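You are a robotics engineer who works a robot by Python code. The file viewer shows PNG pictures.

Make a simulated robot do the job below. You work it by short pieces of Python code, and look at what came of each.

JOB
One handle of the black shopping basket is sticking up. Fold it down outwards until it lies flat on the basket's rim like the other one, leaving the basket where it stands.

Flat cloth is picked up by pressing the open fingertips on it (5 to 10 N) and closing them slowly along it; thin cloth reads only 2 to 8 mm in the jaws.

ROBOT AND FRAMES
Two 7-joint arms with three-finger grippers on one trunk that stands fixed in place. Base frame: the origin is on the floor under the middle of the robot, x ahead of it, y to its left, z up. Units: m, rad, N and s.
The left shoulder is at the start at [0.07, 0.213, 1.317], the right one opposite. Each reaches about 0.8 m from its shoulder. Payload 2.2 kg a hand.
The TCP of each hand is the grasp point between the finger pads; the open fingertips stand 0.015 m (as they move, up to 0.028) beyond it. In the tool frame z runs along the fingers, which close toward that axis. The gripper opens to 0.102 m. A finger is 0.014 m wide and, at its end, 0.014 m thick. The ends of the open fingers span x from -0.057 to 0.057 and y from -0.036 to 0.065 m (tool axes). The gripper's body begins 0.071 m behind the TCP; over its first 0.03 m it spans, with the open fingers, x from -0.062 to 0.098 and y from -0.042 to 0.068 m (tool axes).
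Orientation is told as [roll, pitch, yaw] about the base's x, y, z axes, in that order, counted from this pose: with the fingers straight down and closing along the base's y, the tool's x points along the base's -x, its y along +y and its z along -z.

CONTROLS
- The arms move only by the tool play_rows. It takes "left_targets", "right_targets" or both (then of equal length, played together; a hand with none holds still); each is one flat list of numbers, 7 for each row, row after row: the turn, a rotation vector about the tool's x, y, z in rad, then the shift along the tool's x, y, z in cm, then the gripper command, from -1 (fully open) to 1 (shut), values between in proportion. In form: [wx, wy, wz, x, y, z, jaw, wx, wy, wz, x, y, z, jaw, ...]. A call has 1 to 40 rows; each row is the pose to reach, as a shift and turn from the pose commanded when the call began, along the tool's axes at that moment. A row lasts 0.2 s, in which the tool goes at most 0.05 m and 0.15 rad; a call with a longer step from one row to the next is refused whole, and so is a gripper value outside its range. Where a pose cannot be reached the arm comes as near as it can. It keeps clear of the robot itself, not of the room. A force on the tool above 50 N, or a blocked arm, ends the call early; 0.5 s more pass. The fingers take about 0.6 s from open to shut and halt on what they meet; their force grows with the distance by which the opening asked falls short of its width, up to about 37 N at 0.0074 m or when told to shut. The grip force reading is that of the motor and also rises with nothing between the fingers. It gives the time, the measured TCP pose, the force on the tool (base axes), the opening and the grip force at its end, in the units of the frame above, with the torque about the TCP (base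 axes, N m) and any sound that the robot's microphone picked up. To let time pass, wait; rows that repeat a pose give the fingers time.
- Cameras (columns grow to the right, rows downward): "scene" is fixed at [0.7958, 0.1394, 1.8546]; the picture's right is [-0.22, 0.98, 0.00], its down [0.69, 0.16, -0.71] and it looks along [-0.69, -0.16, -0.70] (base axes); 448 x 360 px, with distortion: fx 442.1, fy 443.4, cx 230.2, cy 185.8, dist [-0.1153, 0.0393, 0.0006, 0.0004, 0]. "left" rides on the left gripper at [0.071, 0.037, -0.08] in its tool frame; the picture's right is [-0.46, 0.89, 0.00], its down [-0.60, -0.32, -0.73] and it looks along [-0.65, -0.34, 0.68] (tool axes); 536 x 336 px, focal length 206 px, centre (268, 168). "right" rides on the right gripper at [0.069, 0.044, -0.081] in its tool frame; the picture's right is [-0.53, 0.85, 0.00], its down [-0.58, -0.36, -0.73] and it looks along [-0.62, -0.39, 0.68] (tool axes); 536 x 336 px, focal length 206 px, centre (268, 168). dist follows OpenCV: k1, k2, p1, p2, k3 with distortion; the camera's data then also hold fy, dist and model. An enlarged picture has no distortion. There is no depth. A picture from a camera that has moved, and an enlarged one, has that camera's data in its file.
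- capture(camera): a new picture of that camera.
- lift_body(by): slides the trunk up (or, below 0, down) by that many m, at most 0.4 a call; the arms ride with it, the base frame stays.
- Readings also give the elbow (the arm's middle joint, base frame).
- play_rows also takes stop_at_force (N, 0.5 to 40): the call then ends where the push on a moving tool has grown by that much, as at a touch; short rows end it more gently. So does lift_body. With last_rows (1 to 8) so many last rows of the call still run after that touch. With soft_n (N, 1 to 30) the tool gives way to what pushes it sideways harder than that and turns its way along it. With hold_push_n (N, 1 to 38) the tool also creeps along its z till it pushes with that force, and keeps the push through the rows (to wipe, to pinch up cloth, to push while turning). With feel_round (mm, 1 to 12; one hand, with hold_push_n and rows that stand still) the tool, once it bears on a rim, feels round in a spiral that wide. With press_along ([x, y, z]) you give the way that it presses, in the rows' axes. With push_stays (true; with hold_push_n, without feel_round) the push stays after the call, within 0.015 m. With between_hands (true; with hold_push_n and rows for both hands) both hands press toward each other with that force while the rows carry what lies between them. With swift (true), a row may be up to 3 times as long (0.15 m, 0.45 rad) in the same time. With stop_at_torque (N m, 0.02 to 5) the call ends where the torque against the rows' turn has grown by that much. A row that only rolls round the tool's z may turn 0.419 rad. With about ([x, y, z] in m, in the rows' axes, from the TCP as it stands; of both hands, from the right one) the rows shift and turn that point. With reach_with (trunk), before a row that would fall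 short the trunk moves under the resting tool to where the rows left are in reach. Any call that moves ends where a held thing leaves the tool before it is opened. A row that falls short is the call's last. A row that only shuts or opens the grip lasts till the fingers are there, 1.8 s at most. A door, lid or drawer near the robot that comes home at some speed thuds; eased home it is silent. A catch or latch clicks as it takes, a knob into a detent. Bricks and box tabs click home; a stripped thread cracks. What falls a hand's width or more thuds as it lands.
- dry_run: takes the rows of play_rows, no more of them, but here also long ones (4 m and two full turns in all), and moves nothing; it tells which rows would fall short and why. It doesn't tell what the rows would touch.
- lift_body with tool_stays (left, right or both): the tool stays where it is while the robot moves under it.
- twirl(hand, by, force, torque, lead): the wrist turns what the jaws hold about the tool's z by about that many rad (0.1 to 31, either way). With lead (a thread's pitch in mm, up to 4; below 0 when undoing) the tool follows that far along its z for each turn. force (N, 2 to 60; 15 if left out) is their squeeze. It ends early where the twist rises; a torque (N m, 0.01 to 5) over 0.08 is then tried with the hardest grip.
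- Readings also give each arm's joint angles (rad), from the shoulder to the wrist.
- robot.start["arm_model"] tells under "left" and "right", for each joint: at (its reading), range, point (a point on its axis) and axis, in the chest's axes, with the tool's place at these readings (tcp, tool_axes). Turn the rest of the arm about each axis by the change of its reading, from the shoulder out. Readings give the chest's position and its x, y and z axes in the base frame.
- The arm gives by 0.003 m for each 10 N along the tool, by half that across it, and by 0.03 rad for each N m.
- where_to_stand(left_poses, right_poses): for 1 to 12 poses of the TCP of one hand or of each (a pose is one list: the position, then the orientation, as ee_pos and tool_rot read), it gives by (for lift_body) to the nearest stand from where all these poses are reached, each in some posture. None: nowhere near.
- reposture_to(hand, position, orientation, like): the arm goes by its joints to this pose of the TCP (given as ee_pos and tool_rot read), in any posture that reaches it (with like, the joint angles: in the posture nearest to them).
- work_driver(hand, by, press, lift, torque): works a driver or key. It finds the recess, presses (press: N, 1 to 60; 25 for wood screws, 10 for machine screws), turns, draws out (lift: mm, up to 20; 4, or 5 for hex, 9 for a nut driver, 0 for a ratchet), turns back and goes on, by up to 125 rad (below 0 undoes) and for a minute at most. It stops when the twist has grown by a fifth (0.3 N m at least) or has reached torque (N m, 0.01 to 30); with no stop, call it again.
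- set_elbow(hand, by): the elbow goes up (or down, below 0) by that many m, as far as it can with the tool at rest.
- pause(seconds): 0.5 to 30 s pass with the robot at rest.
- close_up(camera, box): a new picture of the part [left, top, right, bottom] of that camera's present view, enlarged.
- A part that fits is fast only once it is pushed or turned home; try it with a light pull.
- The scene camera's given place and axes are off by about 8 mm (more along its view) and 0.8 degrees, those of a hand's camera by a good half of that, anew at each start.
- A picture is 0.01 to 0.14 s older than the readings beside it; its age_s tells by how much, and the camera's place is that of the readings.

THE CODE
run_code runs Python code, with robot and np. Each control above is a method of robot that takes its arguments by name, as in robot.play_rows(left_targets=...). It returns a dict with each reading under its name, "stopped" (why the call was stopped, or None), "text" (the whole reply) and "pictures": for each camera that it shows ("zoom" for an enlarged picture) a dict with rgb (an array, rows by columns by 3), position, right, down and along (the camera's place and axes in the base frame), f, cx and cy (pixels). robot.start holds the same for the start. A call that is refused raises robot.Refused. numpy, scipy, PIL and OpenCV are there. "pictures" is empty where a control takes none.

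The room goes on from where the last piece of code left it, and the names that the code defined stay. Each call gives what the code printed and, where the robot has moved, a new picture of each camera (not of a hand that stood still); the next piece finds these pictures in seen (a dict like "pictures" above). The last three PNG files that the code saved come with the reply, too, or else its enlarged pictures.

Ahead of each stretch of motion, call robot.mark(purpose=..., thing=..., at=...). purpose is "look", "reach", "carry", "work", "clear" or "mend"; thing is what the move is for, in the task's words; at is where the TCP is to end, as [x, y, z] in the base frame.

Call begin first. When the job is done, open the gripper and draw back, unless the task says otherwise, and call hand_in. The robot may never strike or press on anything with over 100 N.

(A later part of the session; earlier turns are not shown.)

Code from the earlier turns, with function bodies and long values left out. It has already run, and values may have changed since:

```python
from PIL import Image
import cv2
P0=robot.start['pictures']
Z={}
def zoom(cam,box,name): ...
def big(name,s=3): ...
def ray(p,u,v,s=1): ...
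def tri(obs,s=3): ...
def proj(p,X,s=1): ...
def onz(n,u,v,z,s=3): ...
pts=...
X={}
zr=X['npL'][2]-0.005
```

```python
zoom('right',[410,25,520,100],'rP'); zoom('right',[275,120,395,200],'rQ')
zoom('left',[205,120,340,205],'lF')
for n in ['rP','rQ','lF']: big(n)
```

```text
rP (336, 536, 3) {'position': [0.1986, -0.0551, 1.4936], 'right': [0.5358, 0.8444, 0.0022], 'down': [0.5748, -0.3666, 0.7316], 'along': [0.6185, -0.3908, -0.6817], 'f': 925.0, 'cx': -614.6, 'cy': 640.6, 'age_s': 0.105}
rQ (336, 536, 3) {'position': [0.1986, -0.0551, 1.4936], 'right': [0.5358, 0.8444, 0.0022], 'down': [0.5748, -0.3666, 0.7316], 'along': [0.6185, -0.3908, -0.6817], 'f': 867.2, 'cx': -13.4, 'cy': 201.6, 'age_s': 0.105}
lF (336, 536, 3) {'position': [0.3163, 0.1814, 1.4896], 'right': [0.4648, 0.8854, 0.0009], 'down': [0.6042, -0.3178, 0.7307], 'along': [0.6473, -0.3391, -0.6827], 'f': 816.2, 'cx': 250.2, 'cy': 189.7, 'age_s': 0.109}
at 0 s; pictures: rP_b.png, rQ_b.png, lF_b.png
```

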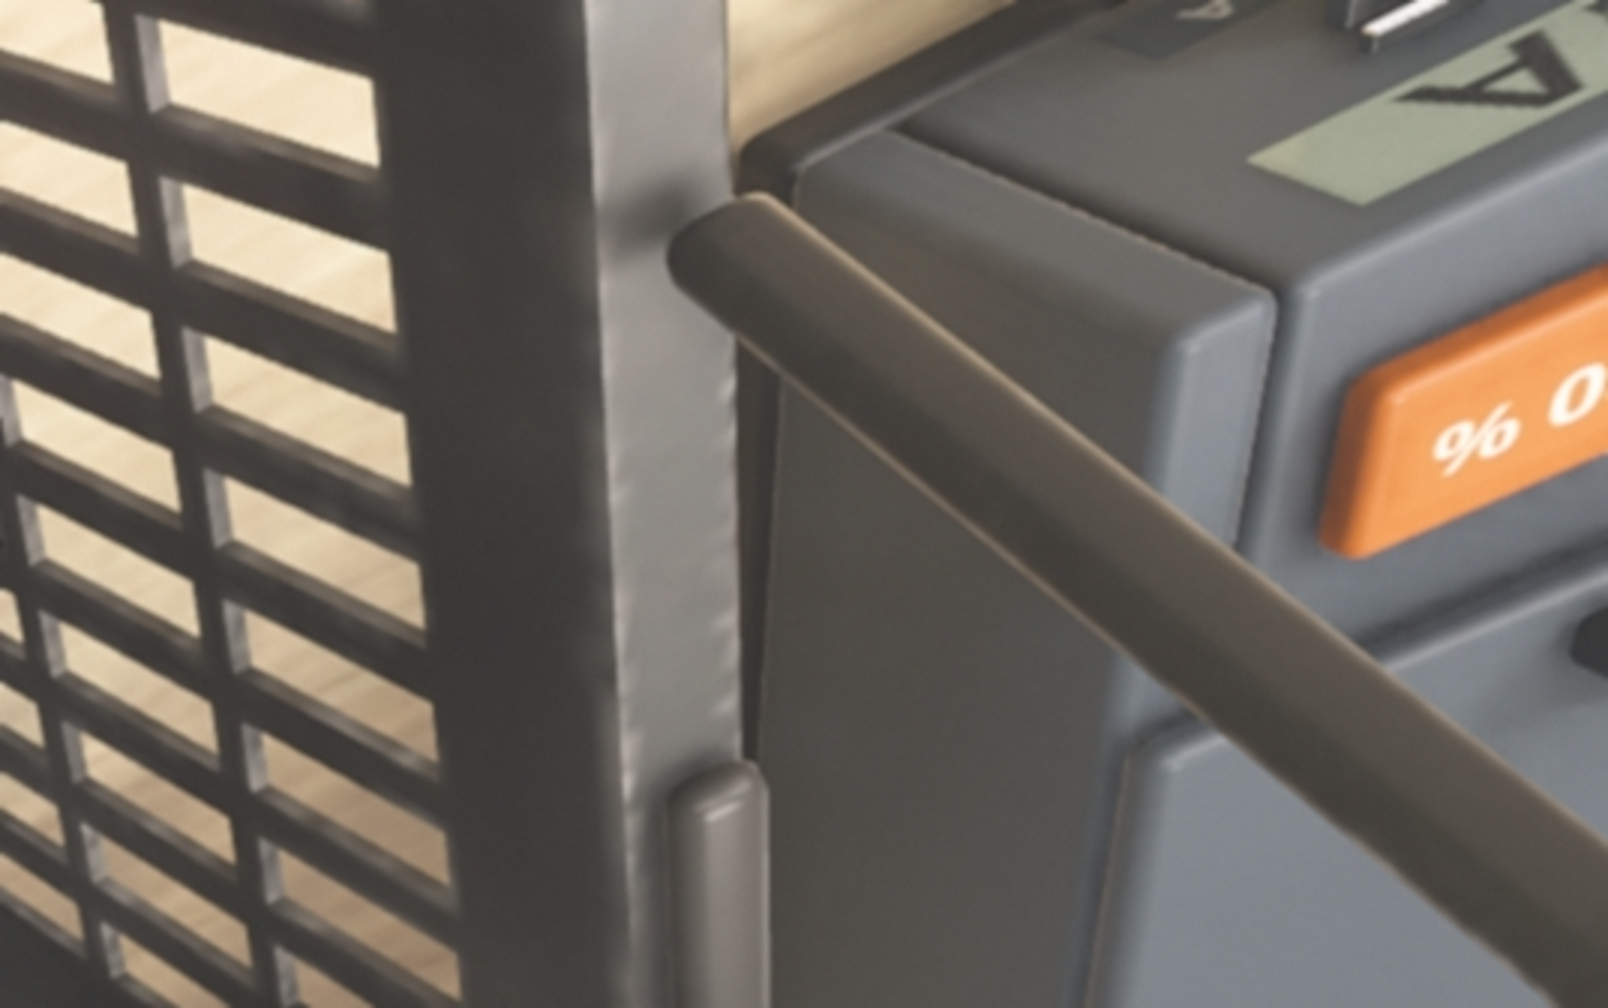

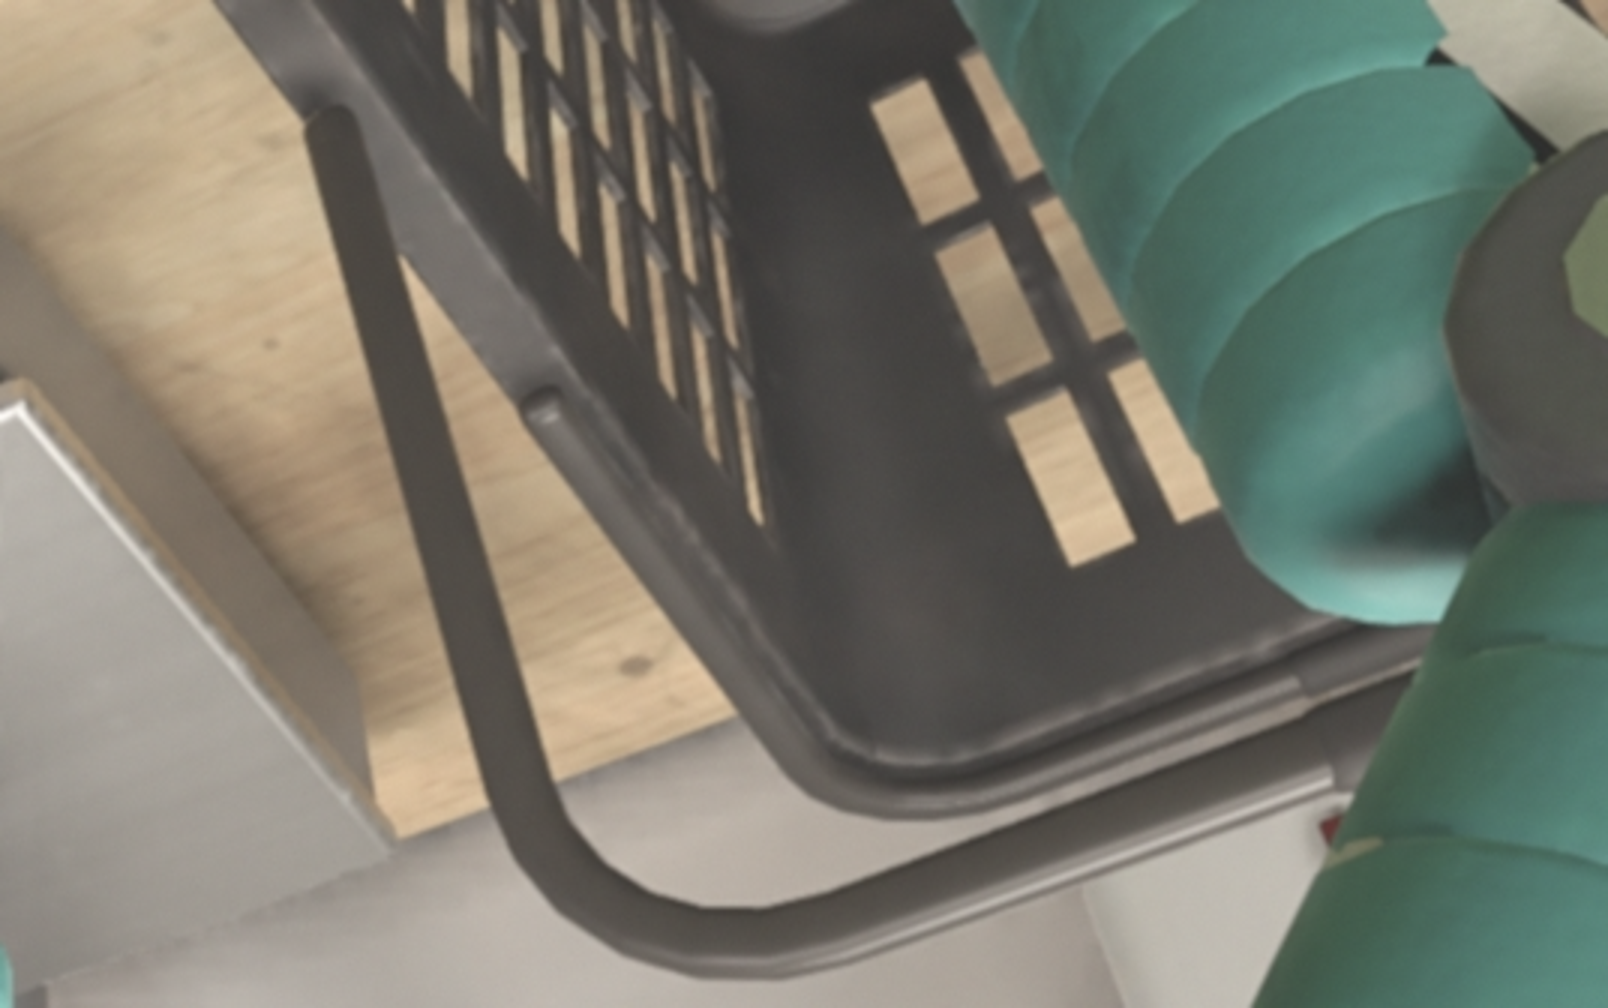

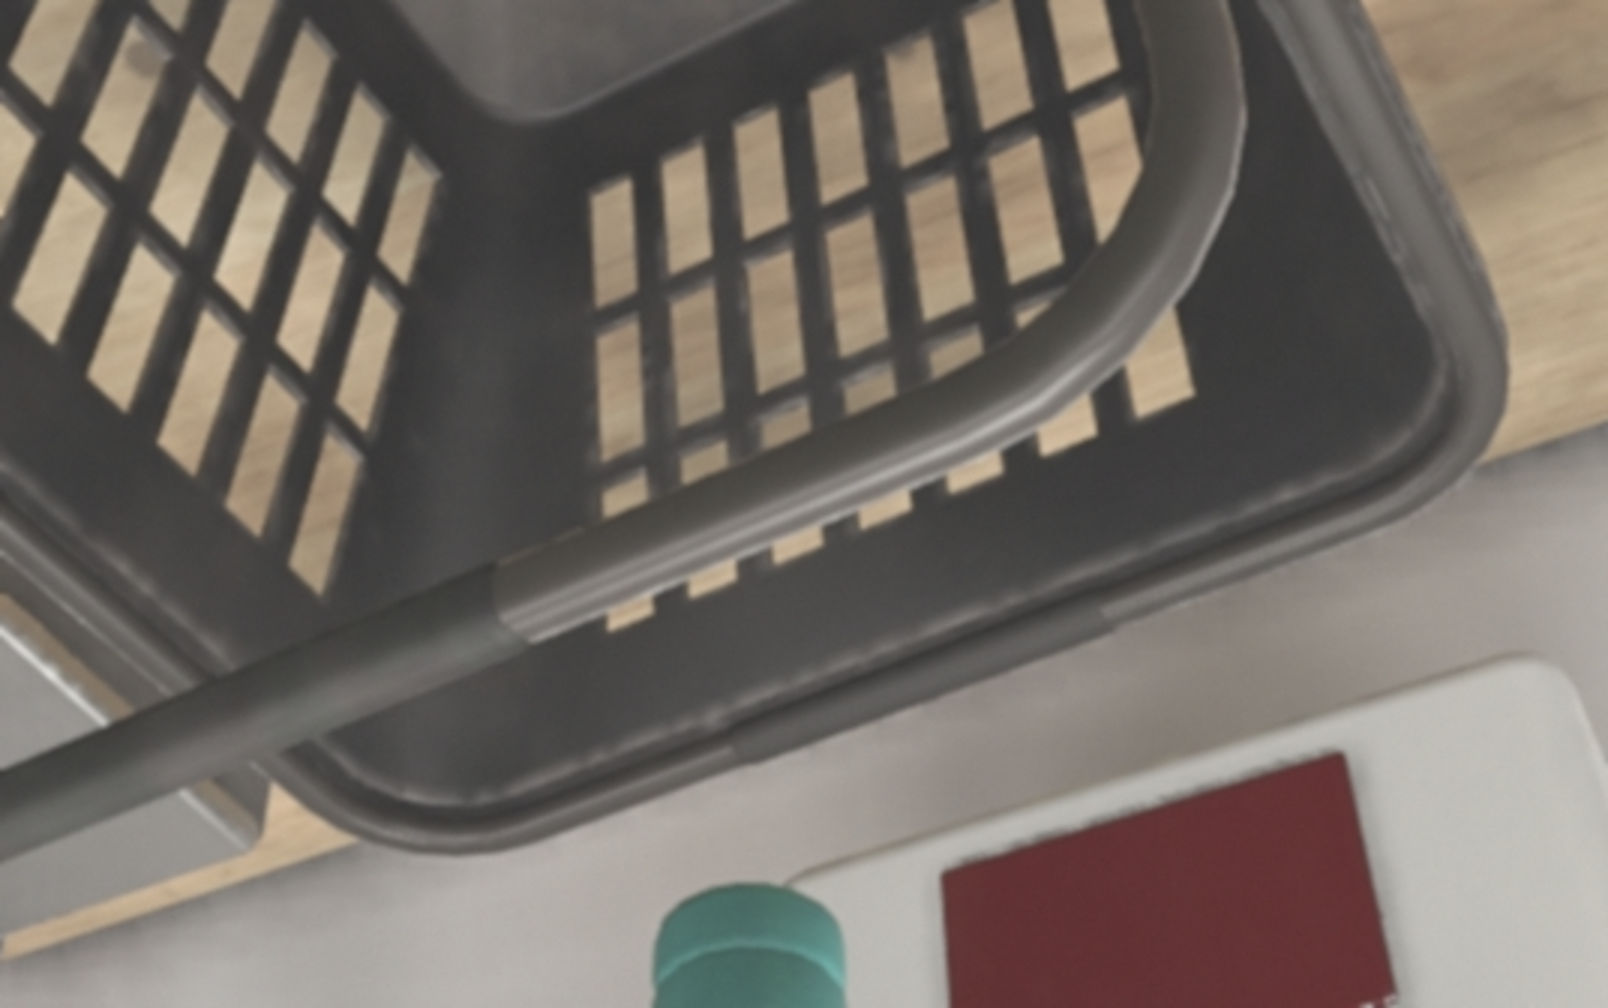

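```python
from scipy.spatial.transform import Rotation as Rot
from scipy.optimize import least_squares
R0=np.diag([-1.,1,-1])
def Rtool(rpy): return Rot.from_euler('xyz',rpy).as_matrix()@R0
S=robot.start
camof={'zs':'s','sR':'s','sL':'s','sC':'s','zr':'r','rP':'r','rQ':'r','zl':'l','lF':'l','right0':'r','left0':'l'}
Z['right0']=P0['right'];Z['left0']=P0['left']
def tips(pos,rpy,op=0.1,ext=0.015):
    R=Rtool(rpy);r=op/2+0.007
    return [np.array(pos)+R@np.array([r*np.cos(a),r*np.sin(a),ext]) for a in np.radians([90,210,330])]
TR=tips(S['right_ee_pos'],S['right_tool_rot']);TL=tips(S['left_ee_pos'],S['left_tool_rot'])
def corr(p,c):
    B=np.array([p['right'],p['down'],p['along']]).T
    B2=B@Rot.from_rotvec(c[3:]).as_matrix()
    q=dict(p);q['position']=np.array(p['position'])+B@c[:3];q['right'],q['down'],q['along']=B2.T
    return q
def model(m,th=None):
    cx,cy,psi,zp,a,w,L,t,g=m
    if th is not None:t=th
    ex=np.array([np.cos(psi),np.sin(psi),0]);ey=np.array([-np.sin(psi),np.cos(psi),0]);ez=np.array([0,0,1.])
    C=np.array([cx,cy,zp]);N=C-a*ex;F=C+a*ex;u=-ex*np.cos(t)+ez*np.sin(t)
    return dict(N=N,ex=ex,ey=ey,u=u,npL=N+w*ey,npR=N-w*ey,fpL=F+w*ey,fpR=F-w*ey,gL=N+L*u+g*ey,gR=N+L*u-g*ey,fgL=F+L*ex+g*ey,fgR=F+L*ex-g*ey,cL=N+L*u+w*ey,cR=N+L*u-w*ey,fcL=F+L*ex+w*ey,fcR=F+L*ex-w*ey,G=N+L*u)
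mobs=[('npL','zs',1205,860),('npL','rP',720,240),('npL','zl',1124,315),('npR','zs',232,700),('npR','rQ',331,128),
('fpR','zs',135,980),('fpR','rQ',543,408),('fpR','zl',713,733),('fpL','rP',718,800),('fpL','zl',1210,488),
('gL','zs',838,620),('gL','zr',1202,736),('gL','lF',510,603),('gR','zs',445,557),('gR','rQ',1322,752),('gR','zl',703,877),
('fgR','rQ',1302,686),('fgR','lF',735,748),('fgL','lF',1106,615)]
lobs=[('npL','cL','rP',1500,855),('npL','cL','zr',1500,420),('npR','cR','rQ',505,730),('npR','cR','zs',130,580),('npL','cL','zs',1232,750),('npR','cR','zl',545,840),('npL','cL','zl',1180,500),
('cL','cR','zs',260,530),('cL','cR','zs',1100,657),('cL','cR','rQ',950,892),('cL','cR','zr',1450,640),('cL','cR','lF',850,458),
('fpL','fcL','zr',1240,600),('fpR','fcR','rQ',745,690),('fcL','fcR','rQ',1080,770),('fcL','fcR','lF',1330,525)]
fobs=[(TR[1],'sR',331,886,.001),(TR[0],'sR',1075,736,.001),(TR[2],'sR',589,438,.001),(TL[1],'sL',190,938,.001),(TL[0],'sL',1030,722,.001),
(TL[1],'lF',749,916,.001),(TR[1],'zr',302,933,.001),(TR[0],'zr',728,450,.0015),(TL[2],'zl',635,475,.0015),(TL[0],'zl',1465,505,.0015),(TR[2],'right0',482,305,.0015)]
ties=[{'zs':(685,1058),'zr':(607,256),'zl':(842,293)},{'rQ':(1072,568),'lF':(611,632)},{'rQ':(1135,541),'lF':(654,614)},{'rQ':(872,103),'lF':(591,195)},
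{'rQ':(635,665),'lF':(142,60)},{'rQ':(20,405),'zl':(648,708)},{'zr':(1428,177),'zl':(1494,292)},{'zr':(1469,194),'zl':(1506,311)},{'zs':(135,630),'zr':(95,324)}]
def unpack(x): return x[:9],{'s':x[9:15],'r':x[15:21],'l':x[21:27]}
def res(x,verbose=False):
    m,c=unpack(x);M=model(m);Q={n:corr(Z[n],c[camof[n]]) for n in camof};out=[]
    def pr(Xp,n,u,v):
        o,d=ray(Q[n],u,v,3);e=Xp-o;return e-d*(e@d)
    for k,n,u,v in mobs:
        e=pr(M[k],n,u,v);out+=list(e/.0012)
        if verbose:print(k,n,round(np.linalg.norm(e)*1000,1),end='; ')
    for k1,k2,n,u,v in lobs:
        o,d=ray(Q[n],u,v,3);nn=np.cross(d,M[k2]-M[k1]);nn/=np.linalg.norm(nn);e=(M[k1]-o)@nn;out.append(e/.001)
        if verbose:print(k1,k2,n,round(e*1000,1),end='; ')
    for Xp,n,u,v,s in fobs:
        e=pr(Xp,n,u,v);out+=list(e/s)
        if verbose:print('tip',n,round(np.linalg.norm(e)*1000,1),end='; ')
    for t in ties:
        A=np.zeros((3,3));b=np.zeros(3)
        for n,(u,v) in t.items():
            o,d=ray(Q[n],u,v,3);Mm=np.eye(3)-np.outer(d,d);A+=Mm;b+=Mm@o
        Xp=np.linalg.solve(A,b)
        for n,(u,v) in t.items():
            e=pr(Xp,n,u,v);out+=list(e/.0015)
        if verbose:print('tie',Xp.round(3),round(np.linalg.norm(e)*1000,1),end='; ')
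    out+=list(c['s'][:3]/[.006,.006,.012])+list(c['s'][3:]/.012)
    for k in 'rl': out+=list(c[k][:3]/[.004,.004,.006])+list(c[k][3:]/.007)
    return np.array(out)
x0=np.r_[0.495,0.01,0.03,1.13,0.045,0.143,0.172,np.radians(102),0.044,np.zeros(18)]
sol=least_squares(res,x0,loss='soft_l1',x_scale=0.01);res(sol.x,True)
m,c=unpack(sol.x);print('\n',m.round(4),np.degrees(m[[2,7]]));print({k:v.round(4) for k,v in c.items()})
print('sd',np.sqrt(np.diag(np.linalg.inv(sol.jac.T@sol.jac)))[:9].round(4))
M=model(m);print(M['N'],M['G'],model(m,0)['G'])
```

```text
npL zs 0.8; npL rP 0.3; npL zl 0.5; npR zs 1.0; npR rQ 0.1; fpR zs 1.6; fpR rQ 1.6; fpR zl 2.3; fpL rP 0.7; fpL zl 0.5; gL zs 0.3; gL zr 0.6; gL lF 0.9; gR zs 0.6; gR rQ 0.6; gR zl 1.5; fgR rQ 1.3; fgR lF 1.3; fgL lF 1.1; npL cL rP 0.3; npL cL zr -0.7; npR cR rQ -0.2; npR cR zs 0.4; npL cL zs -0.3; npR cR zl 0.2; npL cL zl 1.4; cL cR zs -0.1; cL cR zs -0.4; cL cR rQ -0.1; cL cR zr -0.8; cL cR lF 0.3; fpL fcL zr -0.5; fpR fcR rQ 0.0; fcL fcR rQ 0.8; fcL fcR lF -1.8; tip sR 0.2; tip sR 0.9; tip sR 0.1; tip sL 1.2; tip sL 0.1; tip lF 0.4; tip zr 0.4; tip zr 1.1; tip zl 0.4; tip zl 0.4; tip right0 0.4; tie [ 0.45  -0.012  0.916] 0.2; tie [ 0.694 -0.057  1.099] 0.2; tie [ 0.691 -0.043  1.102] 0.5; tie [ 0.672 -0.057  0.953] 0.4; tie [ 0.507 -0.075  1.181] 64.3; tie [ 0.596 -0.269  1.009] 0.6; tie [0.584 0.308 0.995] 0.1; tie [0.581 0.305 1.021] 0.2; tie [ 0.332 -0.274  0.904] 0.6; 
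 [0.4967 0.0107 0.0513 1.1419 0.0408 0.1422 0.164  1.7749 0.0472] [  2.93826276 101.69218152]
{'s': array([-0.0008, -0.0013,  0.0045, -0.0059, -0.0079,  0.0053]), 'r': array([ 0.0049,  0.002 , -0.002 , -0.0029,  0.0162,  0.0075]), 'l': array([-0.0022,  0.0012, -0.0125, -0.0045,  0.0016, -0.0035])}
sd [0.0014 0.0009 0.0042 0.002  0.0005 0.0007 0.0013 0.0068 0.0005]
[0.45591775 0.00856406 1.14193042] [0.48911698 0.01026809 1.30256486] [2.92095248e-01 1.55485246e-04 1.14193042e+00]
at 0 s; pictures: none, as the robot has not moved
```

```python
ties.pop(4)
sol=least_squares(res,sol.x,loss='soft_l1',x_scale=0.01)
m,c=unpack(sol.x);print(m.round(4),np.degrees(m[[2,7]]));print({k:v.round(4) for k,v in c.items()})
M=model(m);print(M['N'],M['G'],model(m,0)['G'])
Q={n:corr(Z[n],c[camof[n]]) for n in camof}
def onzq(p,u,v,z,s=3):
    o,d=ray(p,u,v,s);return o+d*(z-o[2])/d[2]
for dz in (0.006,0.010):
  for u,v in [(500,270),(800,312),(1130,357),(490,300),(800,345),(1130,390),(340,390),(375,400),(1250,480),(1210,480)]:
    p=onzq(Q['zs'],u,v,m[3]-dz)-M['N'];print((round(p@M['ex'],4),round(p@M['ey'],4)),end=' ')
  print()
  for u,v in [(400,125),(440,160),(330,450),(355,430)]:
    p=onzq(Q['zr'],u,v,m[3]-dz)-M['N'];print((round(p@M['ex'],4),round(p@M['ey'],4)),end=' ')
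  print()
for n,wpx in [('zs',44),('lF',88),('rQ',84)]:
    print(n,wpx/3/Q[n]['f']*((M['G']-Q[n]['position'])@Q[n]['along']))
# chest front from the plate's screws
for x in (0.1,0.12,0.14,0.16):
    pp=[]
    for u,v in [(451,832),(887,897)]:
        o,d=ray(Q['sC'],u,v,3);pp.append((o+d*(x-o[0])/d[0]).round(3))
    print(x,pp)
def rows_from(p0,Rm0,poses):
    out=[]
    for p,Rm,j in poses:
        out+=list(Rot.from_matrix(Rm0.T@Rm).as_rotvec())+list(100*Rm0.T@(np.array(p)-p0))+[j]
    return [float(v) for v in out]
p0=np.array(S['right_ee_pos']);Rm0=Rtool(S['right_tool_rot'])
for yaw in (30,-30):
    Rg=Rtool([0,0,np.radians(yaw)+m[2]])
    poses=[(M['G']+[0,-.01,0.07],Rg,0)]+[(model(m,t)['G']+[0,-.01,0.018],Rg,0) for t in np.linspace(m[7],0,10)]
    print(yaw,robot.dry_run(right_targets=rows_from(p0,Rm0,poses))['text'])
zoom('scene',[150,270,240,330],'sG');big('sG')
```

```text
[0.497  0.0105 0.0507 1.1412 0.0408 0.1425 0.1645 1.7733 0.0473] [  2.90393176 101.60491833]
{'s': array([-0.0009, -0.0024,  0.0037, -0.0075, -0.0077,  0.0058]), 'r': array([ 0.0049,  0.0022, -0.0023, -0.0024,  0.0153,  0.0075]), 'l': array([-0.0022,  0.001 , -0.0127, -0.0044,  0.0019, -0.0021])}
[0.45624799 0.00845475 1.14115475] [0.48930583 0.01013167 1.30233681] [2.91913573e-01 1.18625137e-04 1.14115475e+00]
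(np.float64(-0.1708), np.float64(-0.1091)) (np.float64(-0.1706), np.float64(-0.0054)) (np.float64(-0.1708), np.float64(0.1051)) (np.float64(-0.1581), np.float64(-0.109)) (np.float64(-0.1575), np.float64(-0.0028)) (np.float64(-0.1579), np.float64(0.1064)) (np.float64(-0.115), np.float64(-0.1476)) (np.float64(-0.1132), np.float64(-0.1352)) (np.float64(-0.1304), np.float64(0.1473)) (np.float64(-0.1283), np.float64(0.1348)) 
(np.float64(-0.174), np.float64(-0.0679)) (np.float64(-0.1588), np.float64(-0.0625)) (np.float64(-0.0992), np.float64(-0.1458)) (np.float64(-0.1003), np.float64(-0.1335)) 
(np.float64(-0.1736), np.float64(-0.1103)) (np.float64(-0.1734), np.float64(-0.006)) (np.float64(-0.1737), np.float64(0.1051)) (np.float64(-0.1609), np.float64(-0.1103)) (np.float64(-0.1602), np.float64(-0.0035)) (np.float64(-0.1607), np.float64(0.1064)) (np.float64(-0.1175), np.float64(-0.1491)) (np.float64(-0.1157), np.float64(-0.1365)) (np.float64(-0.133), np.float64(0.1475)) (np.float64(-0.1309), np.float64(0.1349)) 
(np.float64(-0.1731), np.float64(-0.0681)) (np.float64(-0.1577), np.float64(-0.0626)) (np.float64(-0.0975), np.float64(-0.1469)) (np.float64(-0.0986), np.float64(-0.1344)) 
zs 0.01035072888514332
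lF 0.011160360483376696
rQ 0.009365851529589672
0.1 [array([ 0.1  , -0.08 ,  1.199]), array([0.1  , 0.066, 1.199])]
0.12 [array([ 0.12 , -0.074,  1.218]), array([0.12 , 0.068, 1.218])]
0.14 [array([ 0.14 , -0.067,  1.237]), array([0.14 , 0.071, 1.237])]
0.16 [array([ 0.16 , -0.061,  1.256]), array([0.16 , 0.073, 1.255])]
30 every row is in reach
-30 every row is in reach
sG (358, 448, 3) {'position': [0.7958, 0.1394, 1.8546], 'right': [-0.2214, 0.9752, 0.0], 'down': [0.6858, 0.1557, -0.711], 'along': [-0.6933, -0.1574, -0.7032], 'f': 2166.8, 'cx': 399.3, 'cy': -385.3, 'age_s': 0.095}
at 0 s; pictures: scene, sG.png, sG_b.png
```

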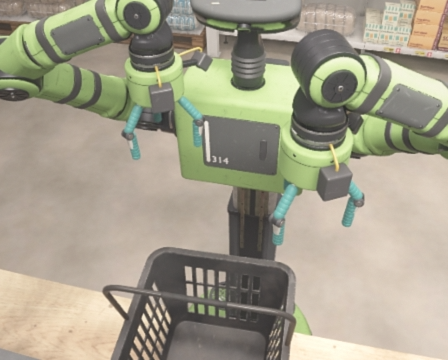

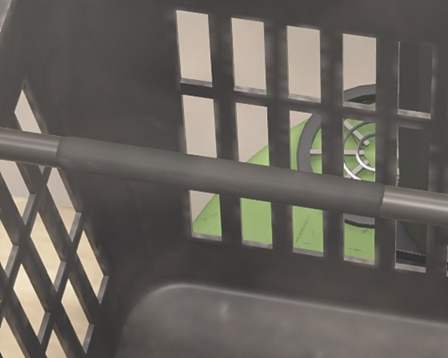

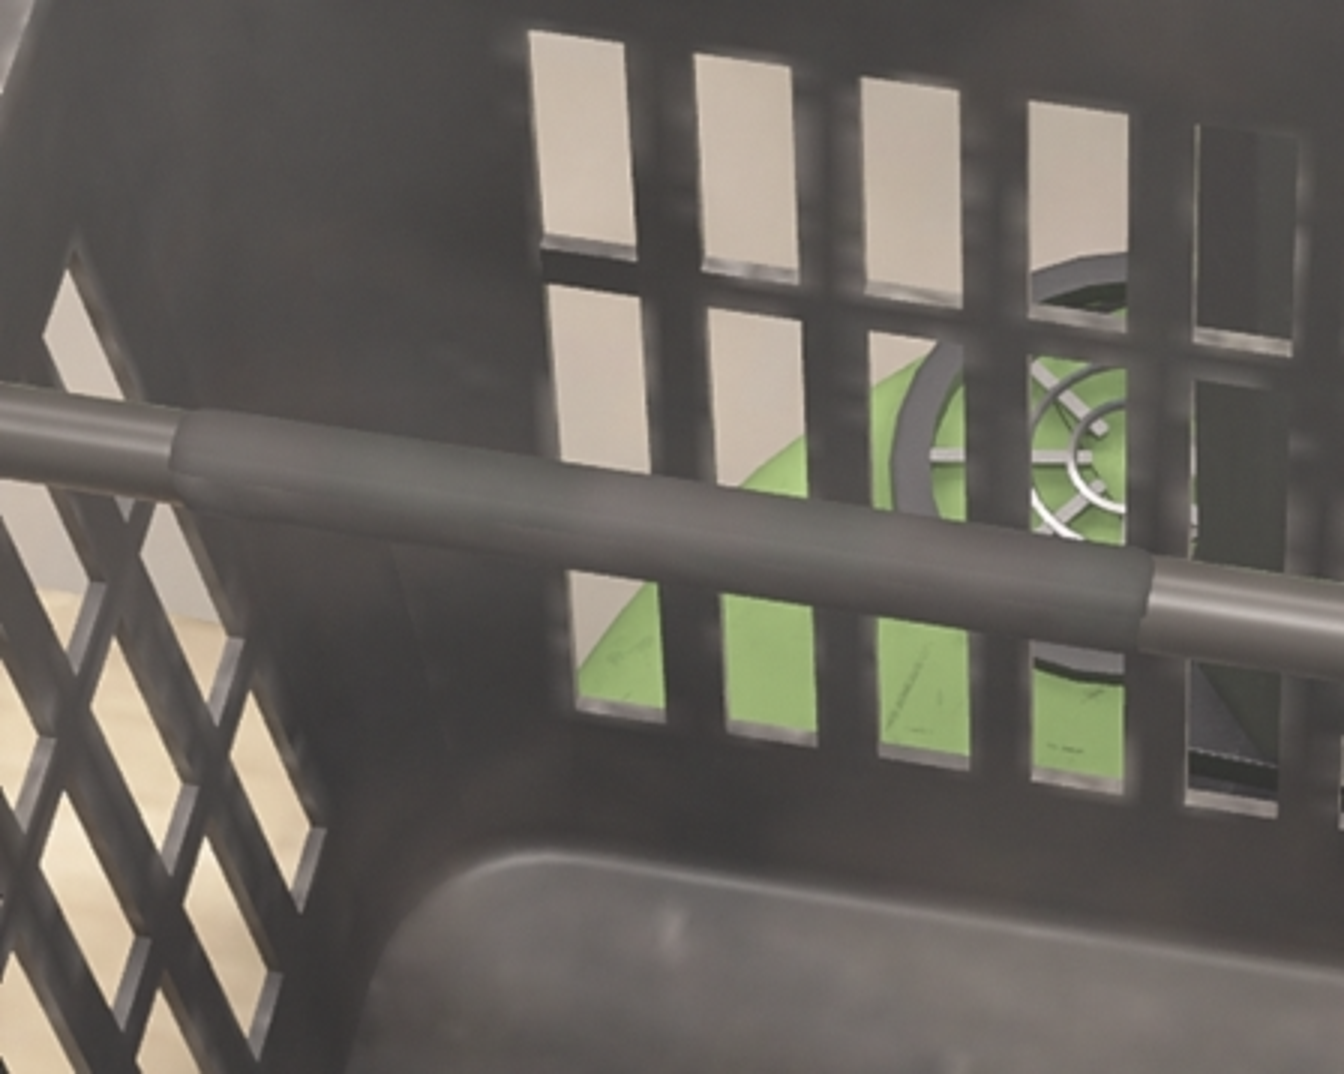

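```python
from scipy.spatial.transform import Slerp
Rg=Rtool([0,0,np.radians(30)+m[2]])
off=-0.015*M['ey']-0.004*M['ex']
pre=M['G']+off+[0,0,0.052]
sl=Slerp([0,1],Rot.from_matrix([Rm0,Rg]))
def ease(t): return t*t*(3-2*t)
ctrl=np.array([pre[0]-0.01,pre[1]-0.005,1.40])
n=11;poses=[]
for i in range(1,n+1):
    s=ease(i/n)
    poses.append(((1-s)**2*p0+2*s*(1-s)*ctrl+s*s*pre,sl(s).as_matrix(),-1+1.0*s))
rows=rows_from(p0,Rm0,poses)
print(robot.dry_run(right_targets=rows)['text'])
robot.mark(purpose='reach',thing='the upright handle of the black shopping basket',at=[float(v) for v in M['G']+off+[0,0,0.018]])
r=robot.play_rows(right_targets=rows);print(r['text']);print(pre)
cmdp,cmdR=pre.copy(),Rg.copy()
```

```text
every row is in reach
time_s: 2.8
left_ee_pos: [0.3878, 0.1446, 1.413]
left_tool_rot: [0.0, -0.001, 0.001]
left_ft_force: [0.3, 0.1, 0.4]
left_moment: [-0.02, 0.0, 0.02]
left_grip_width: 0.1001
left_grasp_force: 0.1
left_joint angles: [2.278, 0.604, -1.482, 1.595, -0.927, 2.007, -1.976]
left_elbow: [0.2678, 0.362, 1.4926]
right_ee_pos: [0.4872, -0.0059, 1.3547]
right_tool_rot: [0.001, -0.002, 0.574]
right_ft_force: [-0.7, -0.3, -0.4]
right_moment: [-0.01, -0.01, -0.01]
right_grip_width: 0.05
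right_grasp_force: 0.1
right_joint angles: [2.149, 0.108, -1.634, 1.07, -1.058, 1.838, -2.7]
right_elbow: [0.3251, -0.2186, 1.4806]
right joints allow a turn about the tool's z of: [6.109, -0.349]
trunk travel left (down, up): [-0.854, 0.086]
chest position: [0.0, -0.0003, 1.3167]
chest axes: [[1.0, 0.0, 0.0], [0.0, 1.0, 0.0], [0.0, 0.0, 1.0]]
[ 0.48607088 -0.00505172  1.35433681]
at 3 s; pictures: scene, right
```

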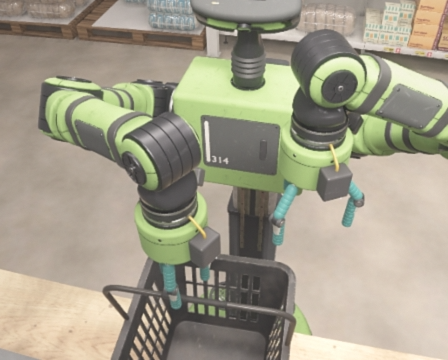

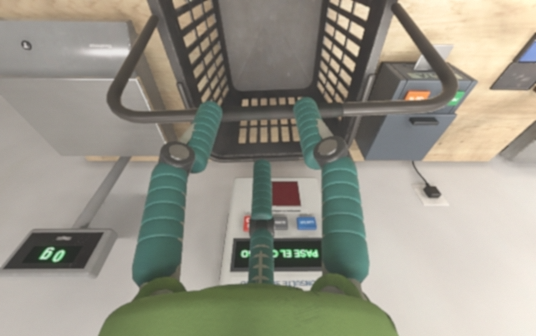

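```python
Z['r1']=seen['right'];camof['r1']='r'
zoom('right',[170,70,370,195],'r1z');camof['r1z']='r'
zoom('scene',[135,250,245,338],'s1z');camof['s1z']='s'
def overlay(n,th=None,r=None,ext=0.027,s=3,extra=()):
    q=corr(Z[n],c[camof[n]]);Mm=model(m,th)
    im=cv2.resize(np.array(Z[n]['rgb']).astype(np.uint8),None,fx=s,fy=s,interpolation=cv2.INTER_CUBIC)
    def pt(Xp): return tuple(int(round(v)) for v in np.clip(proj(q,Xp,s),-2e4,2e4))
    for a,b in [('npL','cL'),('cL','cR'),('cR','npR'),('fpL','fcL'),('fcL','fcR'),('fcR','fpR')]:
        for t in np.linspace(0,1,25):
            Xp=Mm[a]*(1-t)+Mm[b]*t
            if (Xp-q['position'])@q['along']>0.02: cv2.circle(im,pt(Xp),2,(255,0,0),-1)
    for k in ['gL','gR']: cv2.circle(im,pt(Mm[k]),5,(255,255,0),1)
    if r is not None:
        for T in tips(r['right_ee_pos'],r['right_tool_rot'],r['right_grip_width'],ext): cv2.circle(im,pt(T),4,(0,0,255),-1)
    for T in extra: cv2.circle(im,pt(T),3,(0,255,0),-1)
    Image.fromarray(im).save(n+'_o.png')
for n in ['r1','r1z','s1z']: overlay(n,r=r)
r1=r
```

```text
r1z (336, 536, 3) {'position': [0.4035, -0.0069, 1.4361], 'right': [-0.0108, 0.9999, 0.0008], 'down': [0.6802, 0.0067, 0.7331], 'along': [0.733, 0.0083, -0.6802], 'f': 553.4, 'cx': 262.6, 'cy': 263.1, 'age_s': 0.101}
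s1z (358, 448, 3) {'position': [0.7958, 0.1394, 1.8546], 'right': [-0.2214, 0.9752, 0.0], 'down': [0.6858, 0.1557, -0.711], 'along': [-0.6933, -0.1574, -0.7032], 'f': 1753.6, 'cx': 386.6, 'cy': -254.6, 'age_s': 0.091}
at 3 s; pictures: r1_o.png, r1z_o.png, s1z_o.png
```

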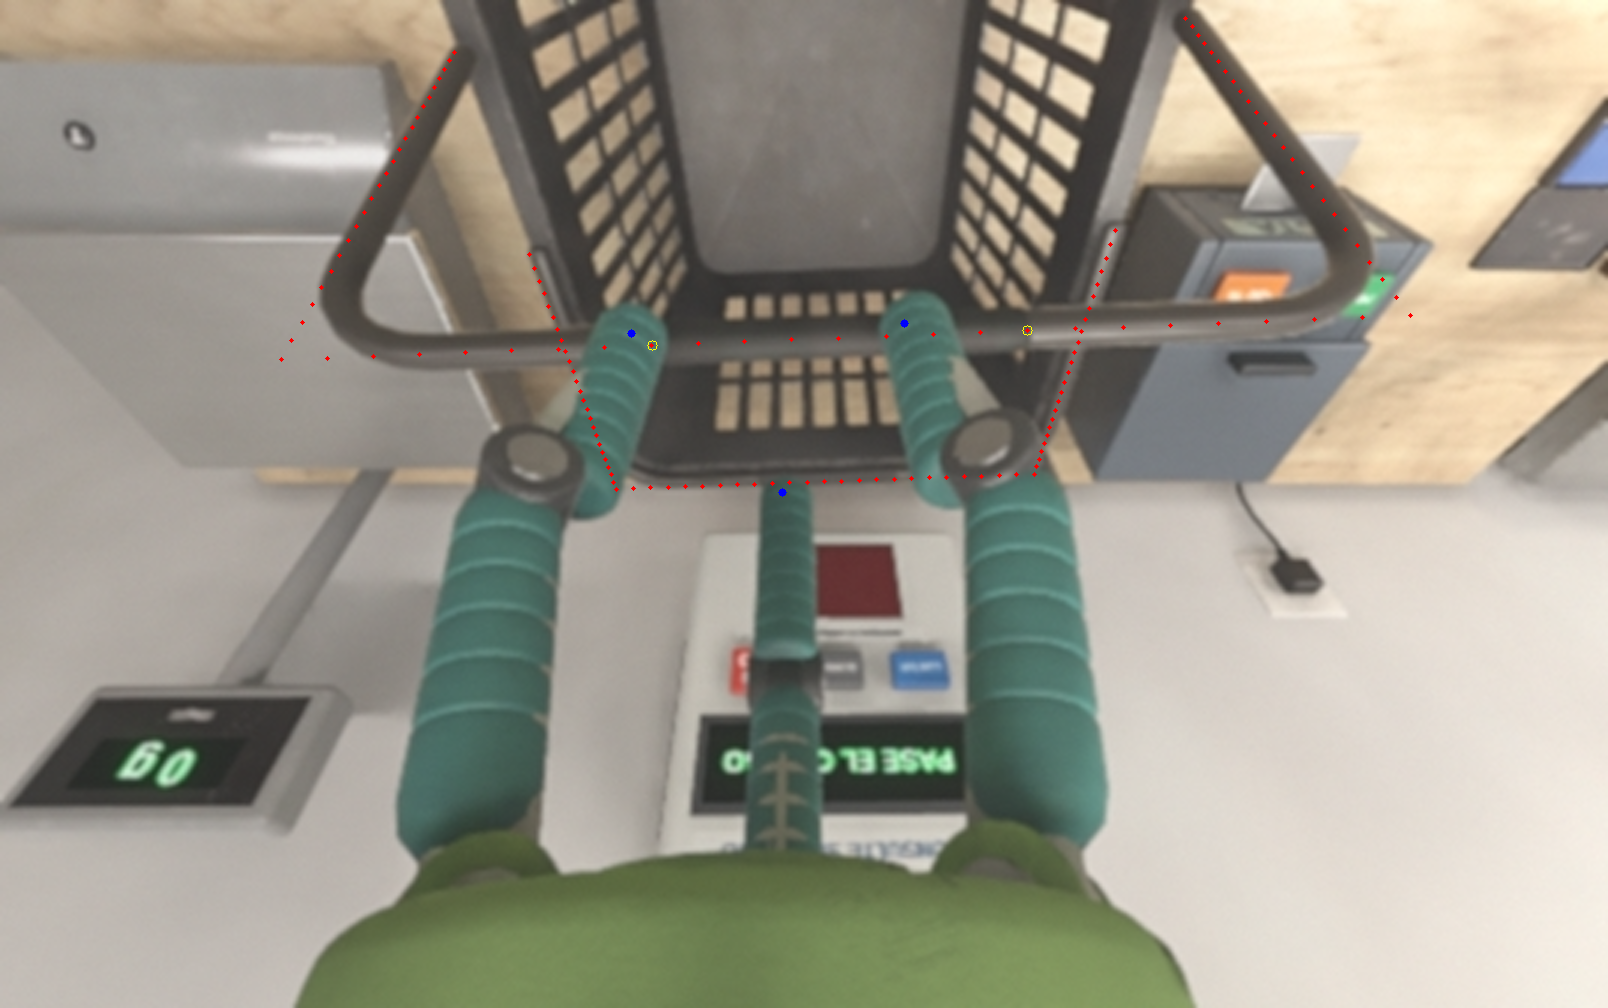

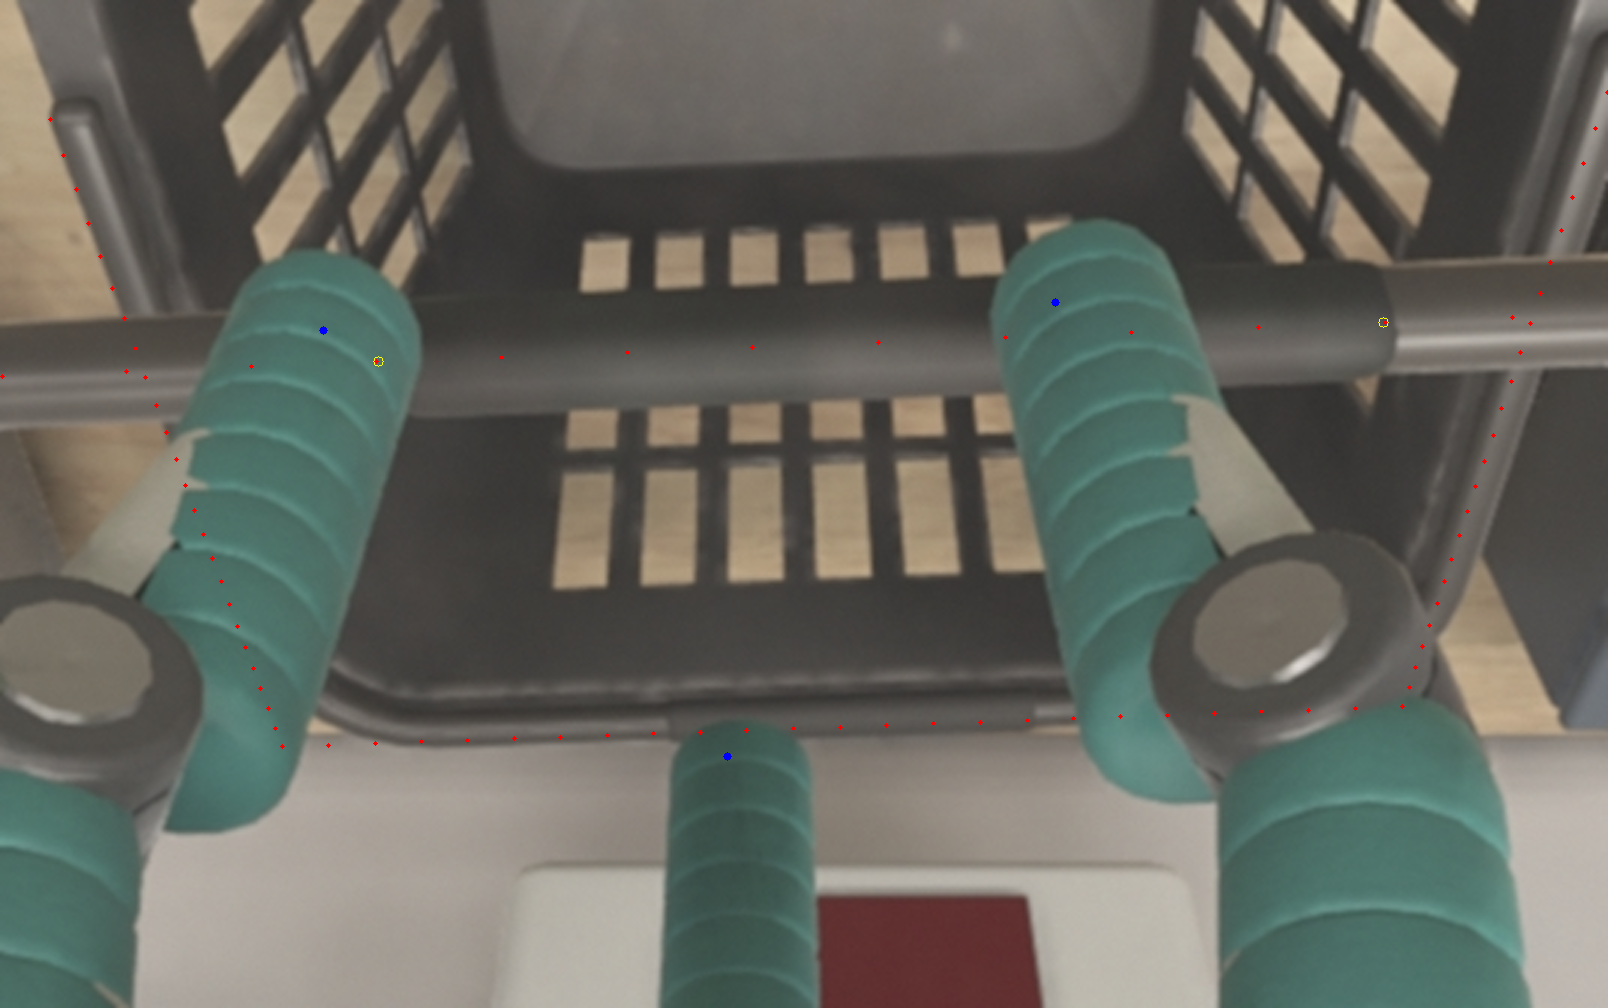

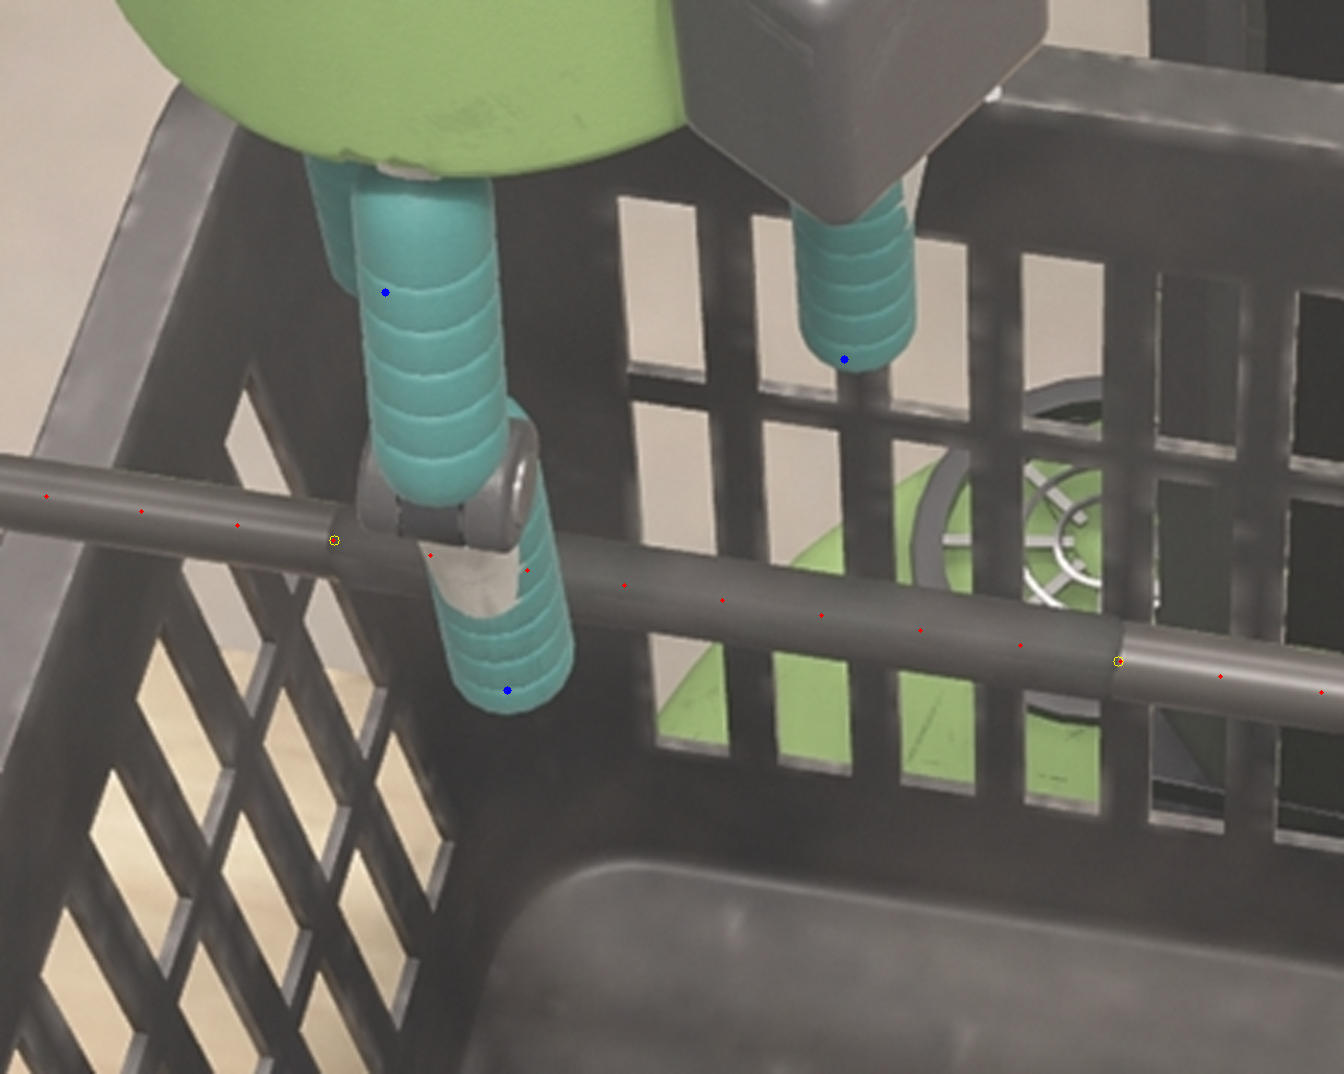

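```python
mobs+=[('npR','r1',463,54),('npL','r1',1187,15),('fpR','r1z',75,118),('fpL','r1',1118,230),('gL','r1z',1388,320),('fgR','r1z',668,722),('fgL','r1z',1036,711)]
lobs+=[('cL','cR','r1z',100,371),('cL','cR','r1z',1500,314),('npR','cR','r1',377,205),('npL','cL','r1',1310,185)]
sol=least_squares(res,sol.x,loss='soft_l1',x_scale=0.01)
m,c=unpack(sol.x);M=model(m);print(m.round(4),np.degrees(m[[2,7]]),M['N'],M['G'])
off=-0.015*M['ey']-0.0045*M['ex']
gp=M['G']+off+[0,0,0.0175]
JAW=0.67
poses=[(cmdp+(gp-cmdp)*ease(i/4),Rg,0.0) for i in range(1,5)]+[(gp,Rg,0.45),(gp,Rg,JAW),(gp,Rg,JAW)]
robot.mark(purpose='reach',thing='the upright handle of the black shopping basket',at=[float(v) for v in gp])
r=robot.play_rows(right_targets=rows_from(cmdp,cmdR,poses));cmdp=gp.copy()
def show(r): print('\n'.join(l for l in r['text'].split('\n') if not l.startswith('left')))
show(r);print(gp)
```

```text
[0.4957 0.011  0.0548 1.1402 0.0407 0.1427 0.1649 1.7774 0.0474] [  3.14099632 101.83642599] [0.45505932 0.00876235 1.14018442] [0.48883062 0.01061557 1.30156911]
time_s: 5.0
right_ee_pos: [0.4851, -0.0044, 1.3189]
right_tool_rot: [0.001, -0.003, 0.571]
right_ft_force: [0.2, -0.3, 0.3]
right_mean force: [0.23, 0.32, 0.16]
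right_moment: [0.0, 0.02, 0.02]
right_grip_width: 0.0149
right_grasp_force: 0.2
right_joint angles: [2.094, 0.154, -1.648, 1.199, -1.087, 1.758, -2.641]
right_elbow: [0.3331, -0.2326, 1.4676]
right joints allow a turn about the tool's z of: [6.109, -0.349]
trunk travel left (down, up): [-0.854, 0.086]
chest position: [0.0, -0.0003, 1.3167]
chest axes: [[1.0, 0.0, 0.0], [0.0, 1.0, 0.0], [0.0, 0.0, 1.0]]
[ 0.48515928 -0.00460846  1.31906911]
at 5 s; pictures: scene, right
```

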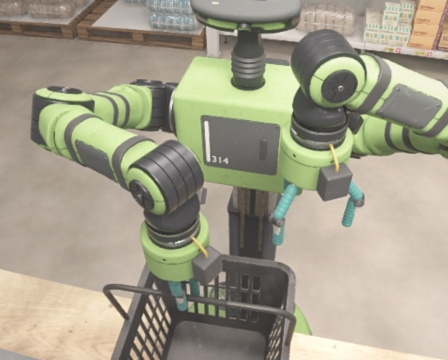

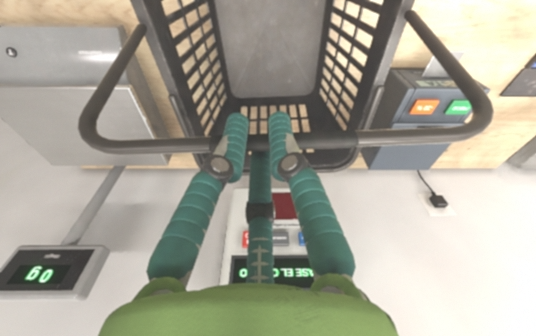

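```python
zoom('right',[190,95,330,183],'r2z');camof['r2z']='r'
zoom('scene',[150,265,225,325],'s2z');camof['s2z']='s'
robot.capture(camera='left')
zoom('left',[170,140,280,225],'l2z');camof['l2z']='l'
for n in ['r2z','s2z','l2z']: overlay(n,r=r)
```

```text
r2z (336, 536, 3) {'position': [0.4032, -0.0061, 1.3998], 'right': [-0.0077, 1.0, 0.0028], 'down': [0.6815, 0.0032, 0.7319], 'along': [0.7318, 0.0075, -0.6815], 'f': 788.4, 'cx': 298.5, 'cy': 278.7, 'age_s': 0.105}
s2z (358, 448, 3) {'position': [0.7958, 0.1394, 1.8546], 'right': [-0.2214, 0.9752, 0.0], 'down': [0.6858, 0.1557, -0.711], 'along': [-0.6933, -0.1574, -0.7032], 'f': 2571.8, 'cx': 476.0, 'cy': -461.0, 'age_s': 0.095}
l2z (336, 536, 3) {'position': [0.3162, 0.1814, 1.4896], 'right': [0.4649, 0.8854, 0.0008], 'down': [0.6042, -0.3178, 0.7307], 'along': [0.6473, -0.3392, -0.6827], 'f': 816.2, 'cx': 438.0, 'cy': 110.7, 'age_s': 0.11}
at 5 s; pictures: r2z_o.png, s2z_o.png, l2z_o.png
```

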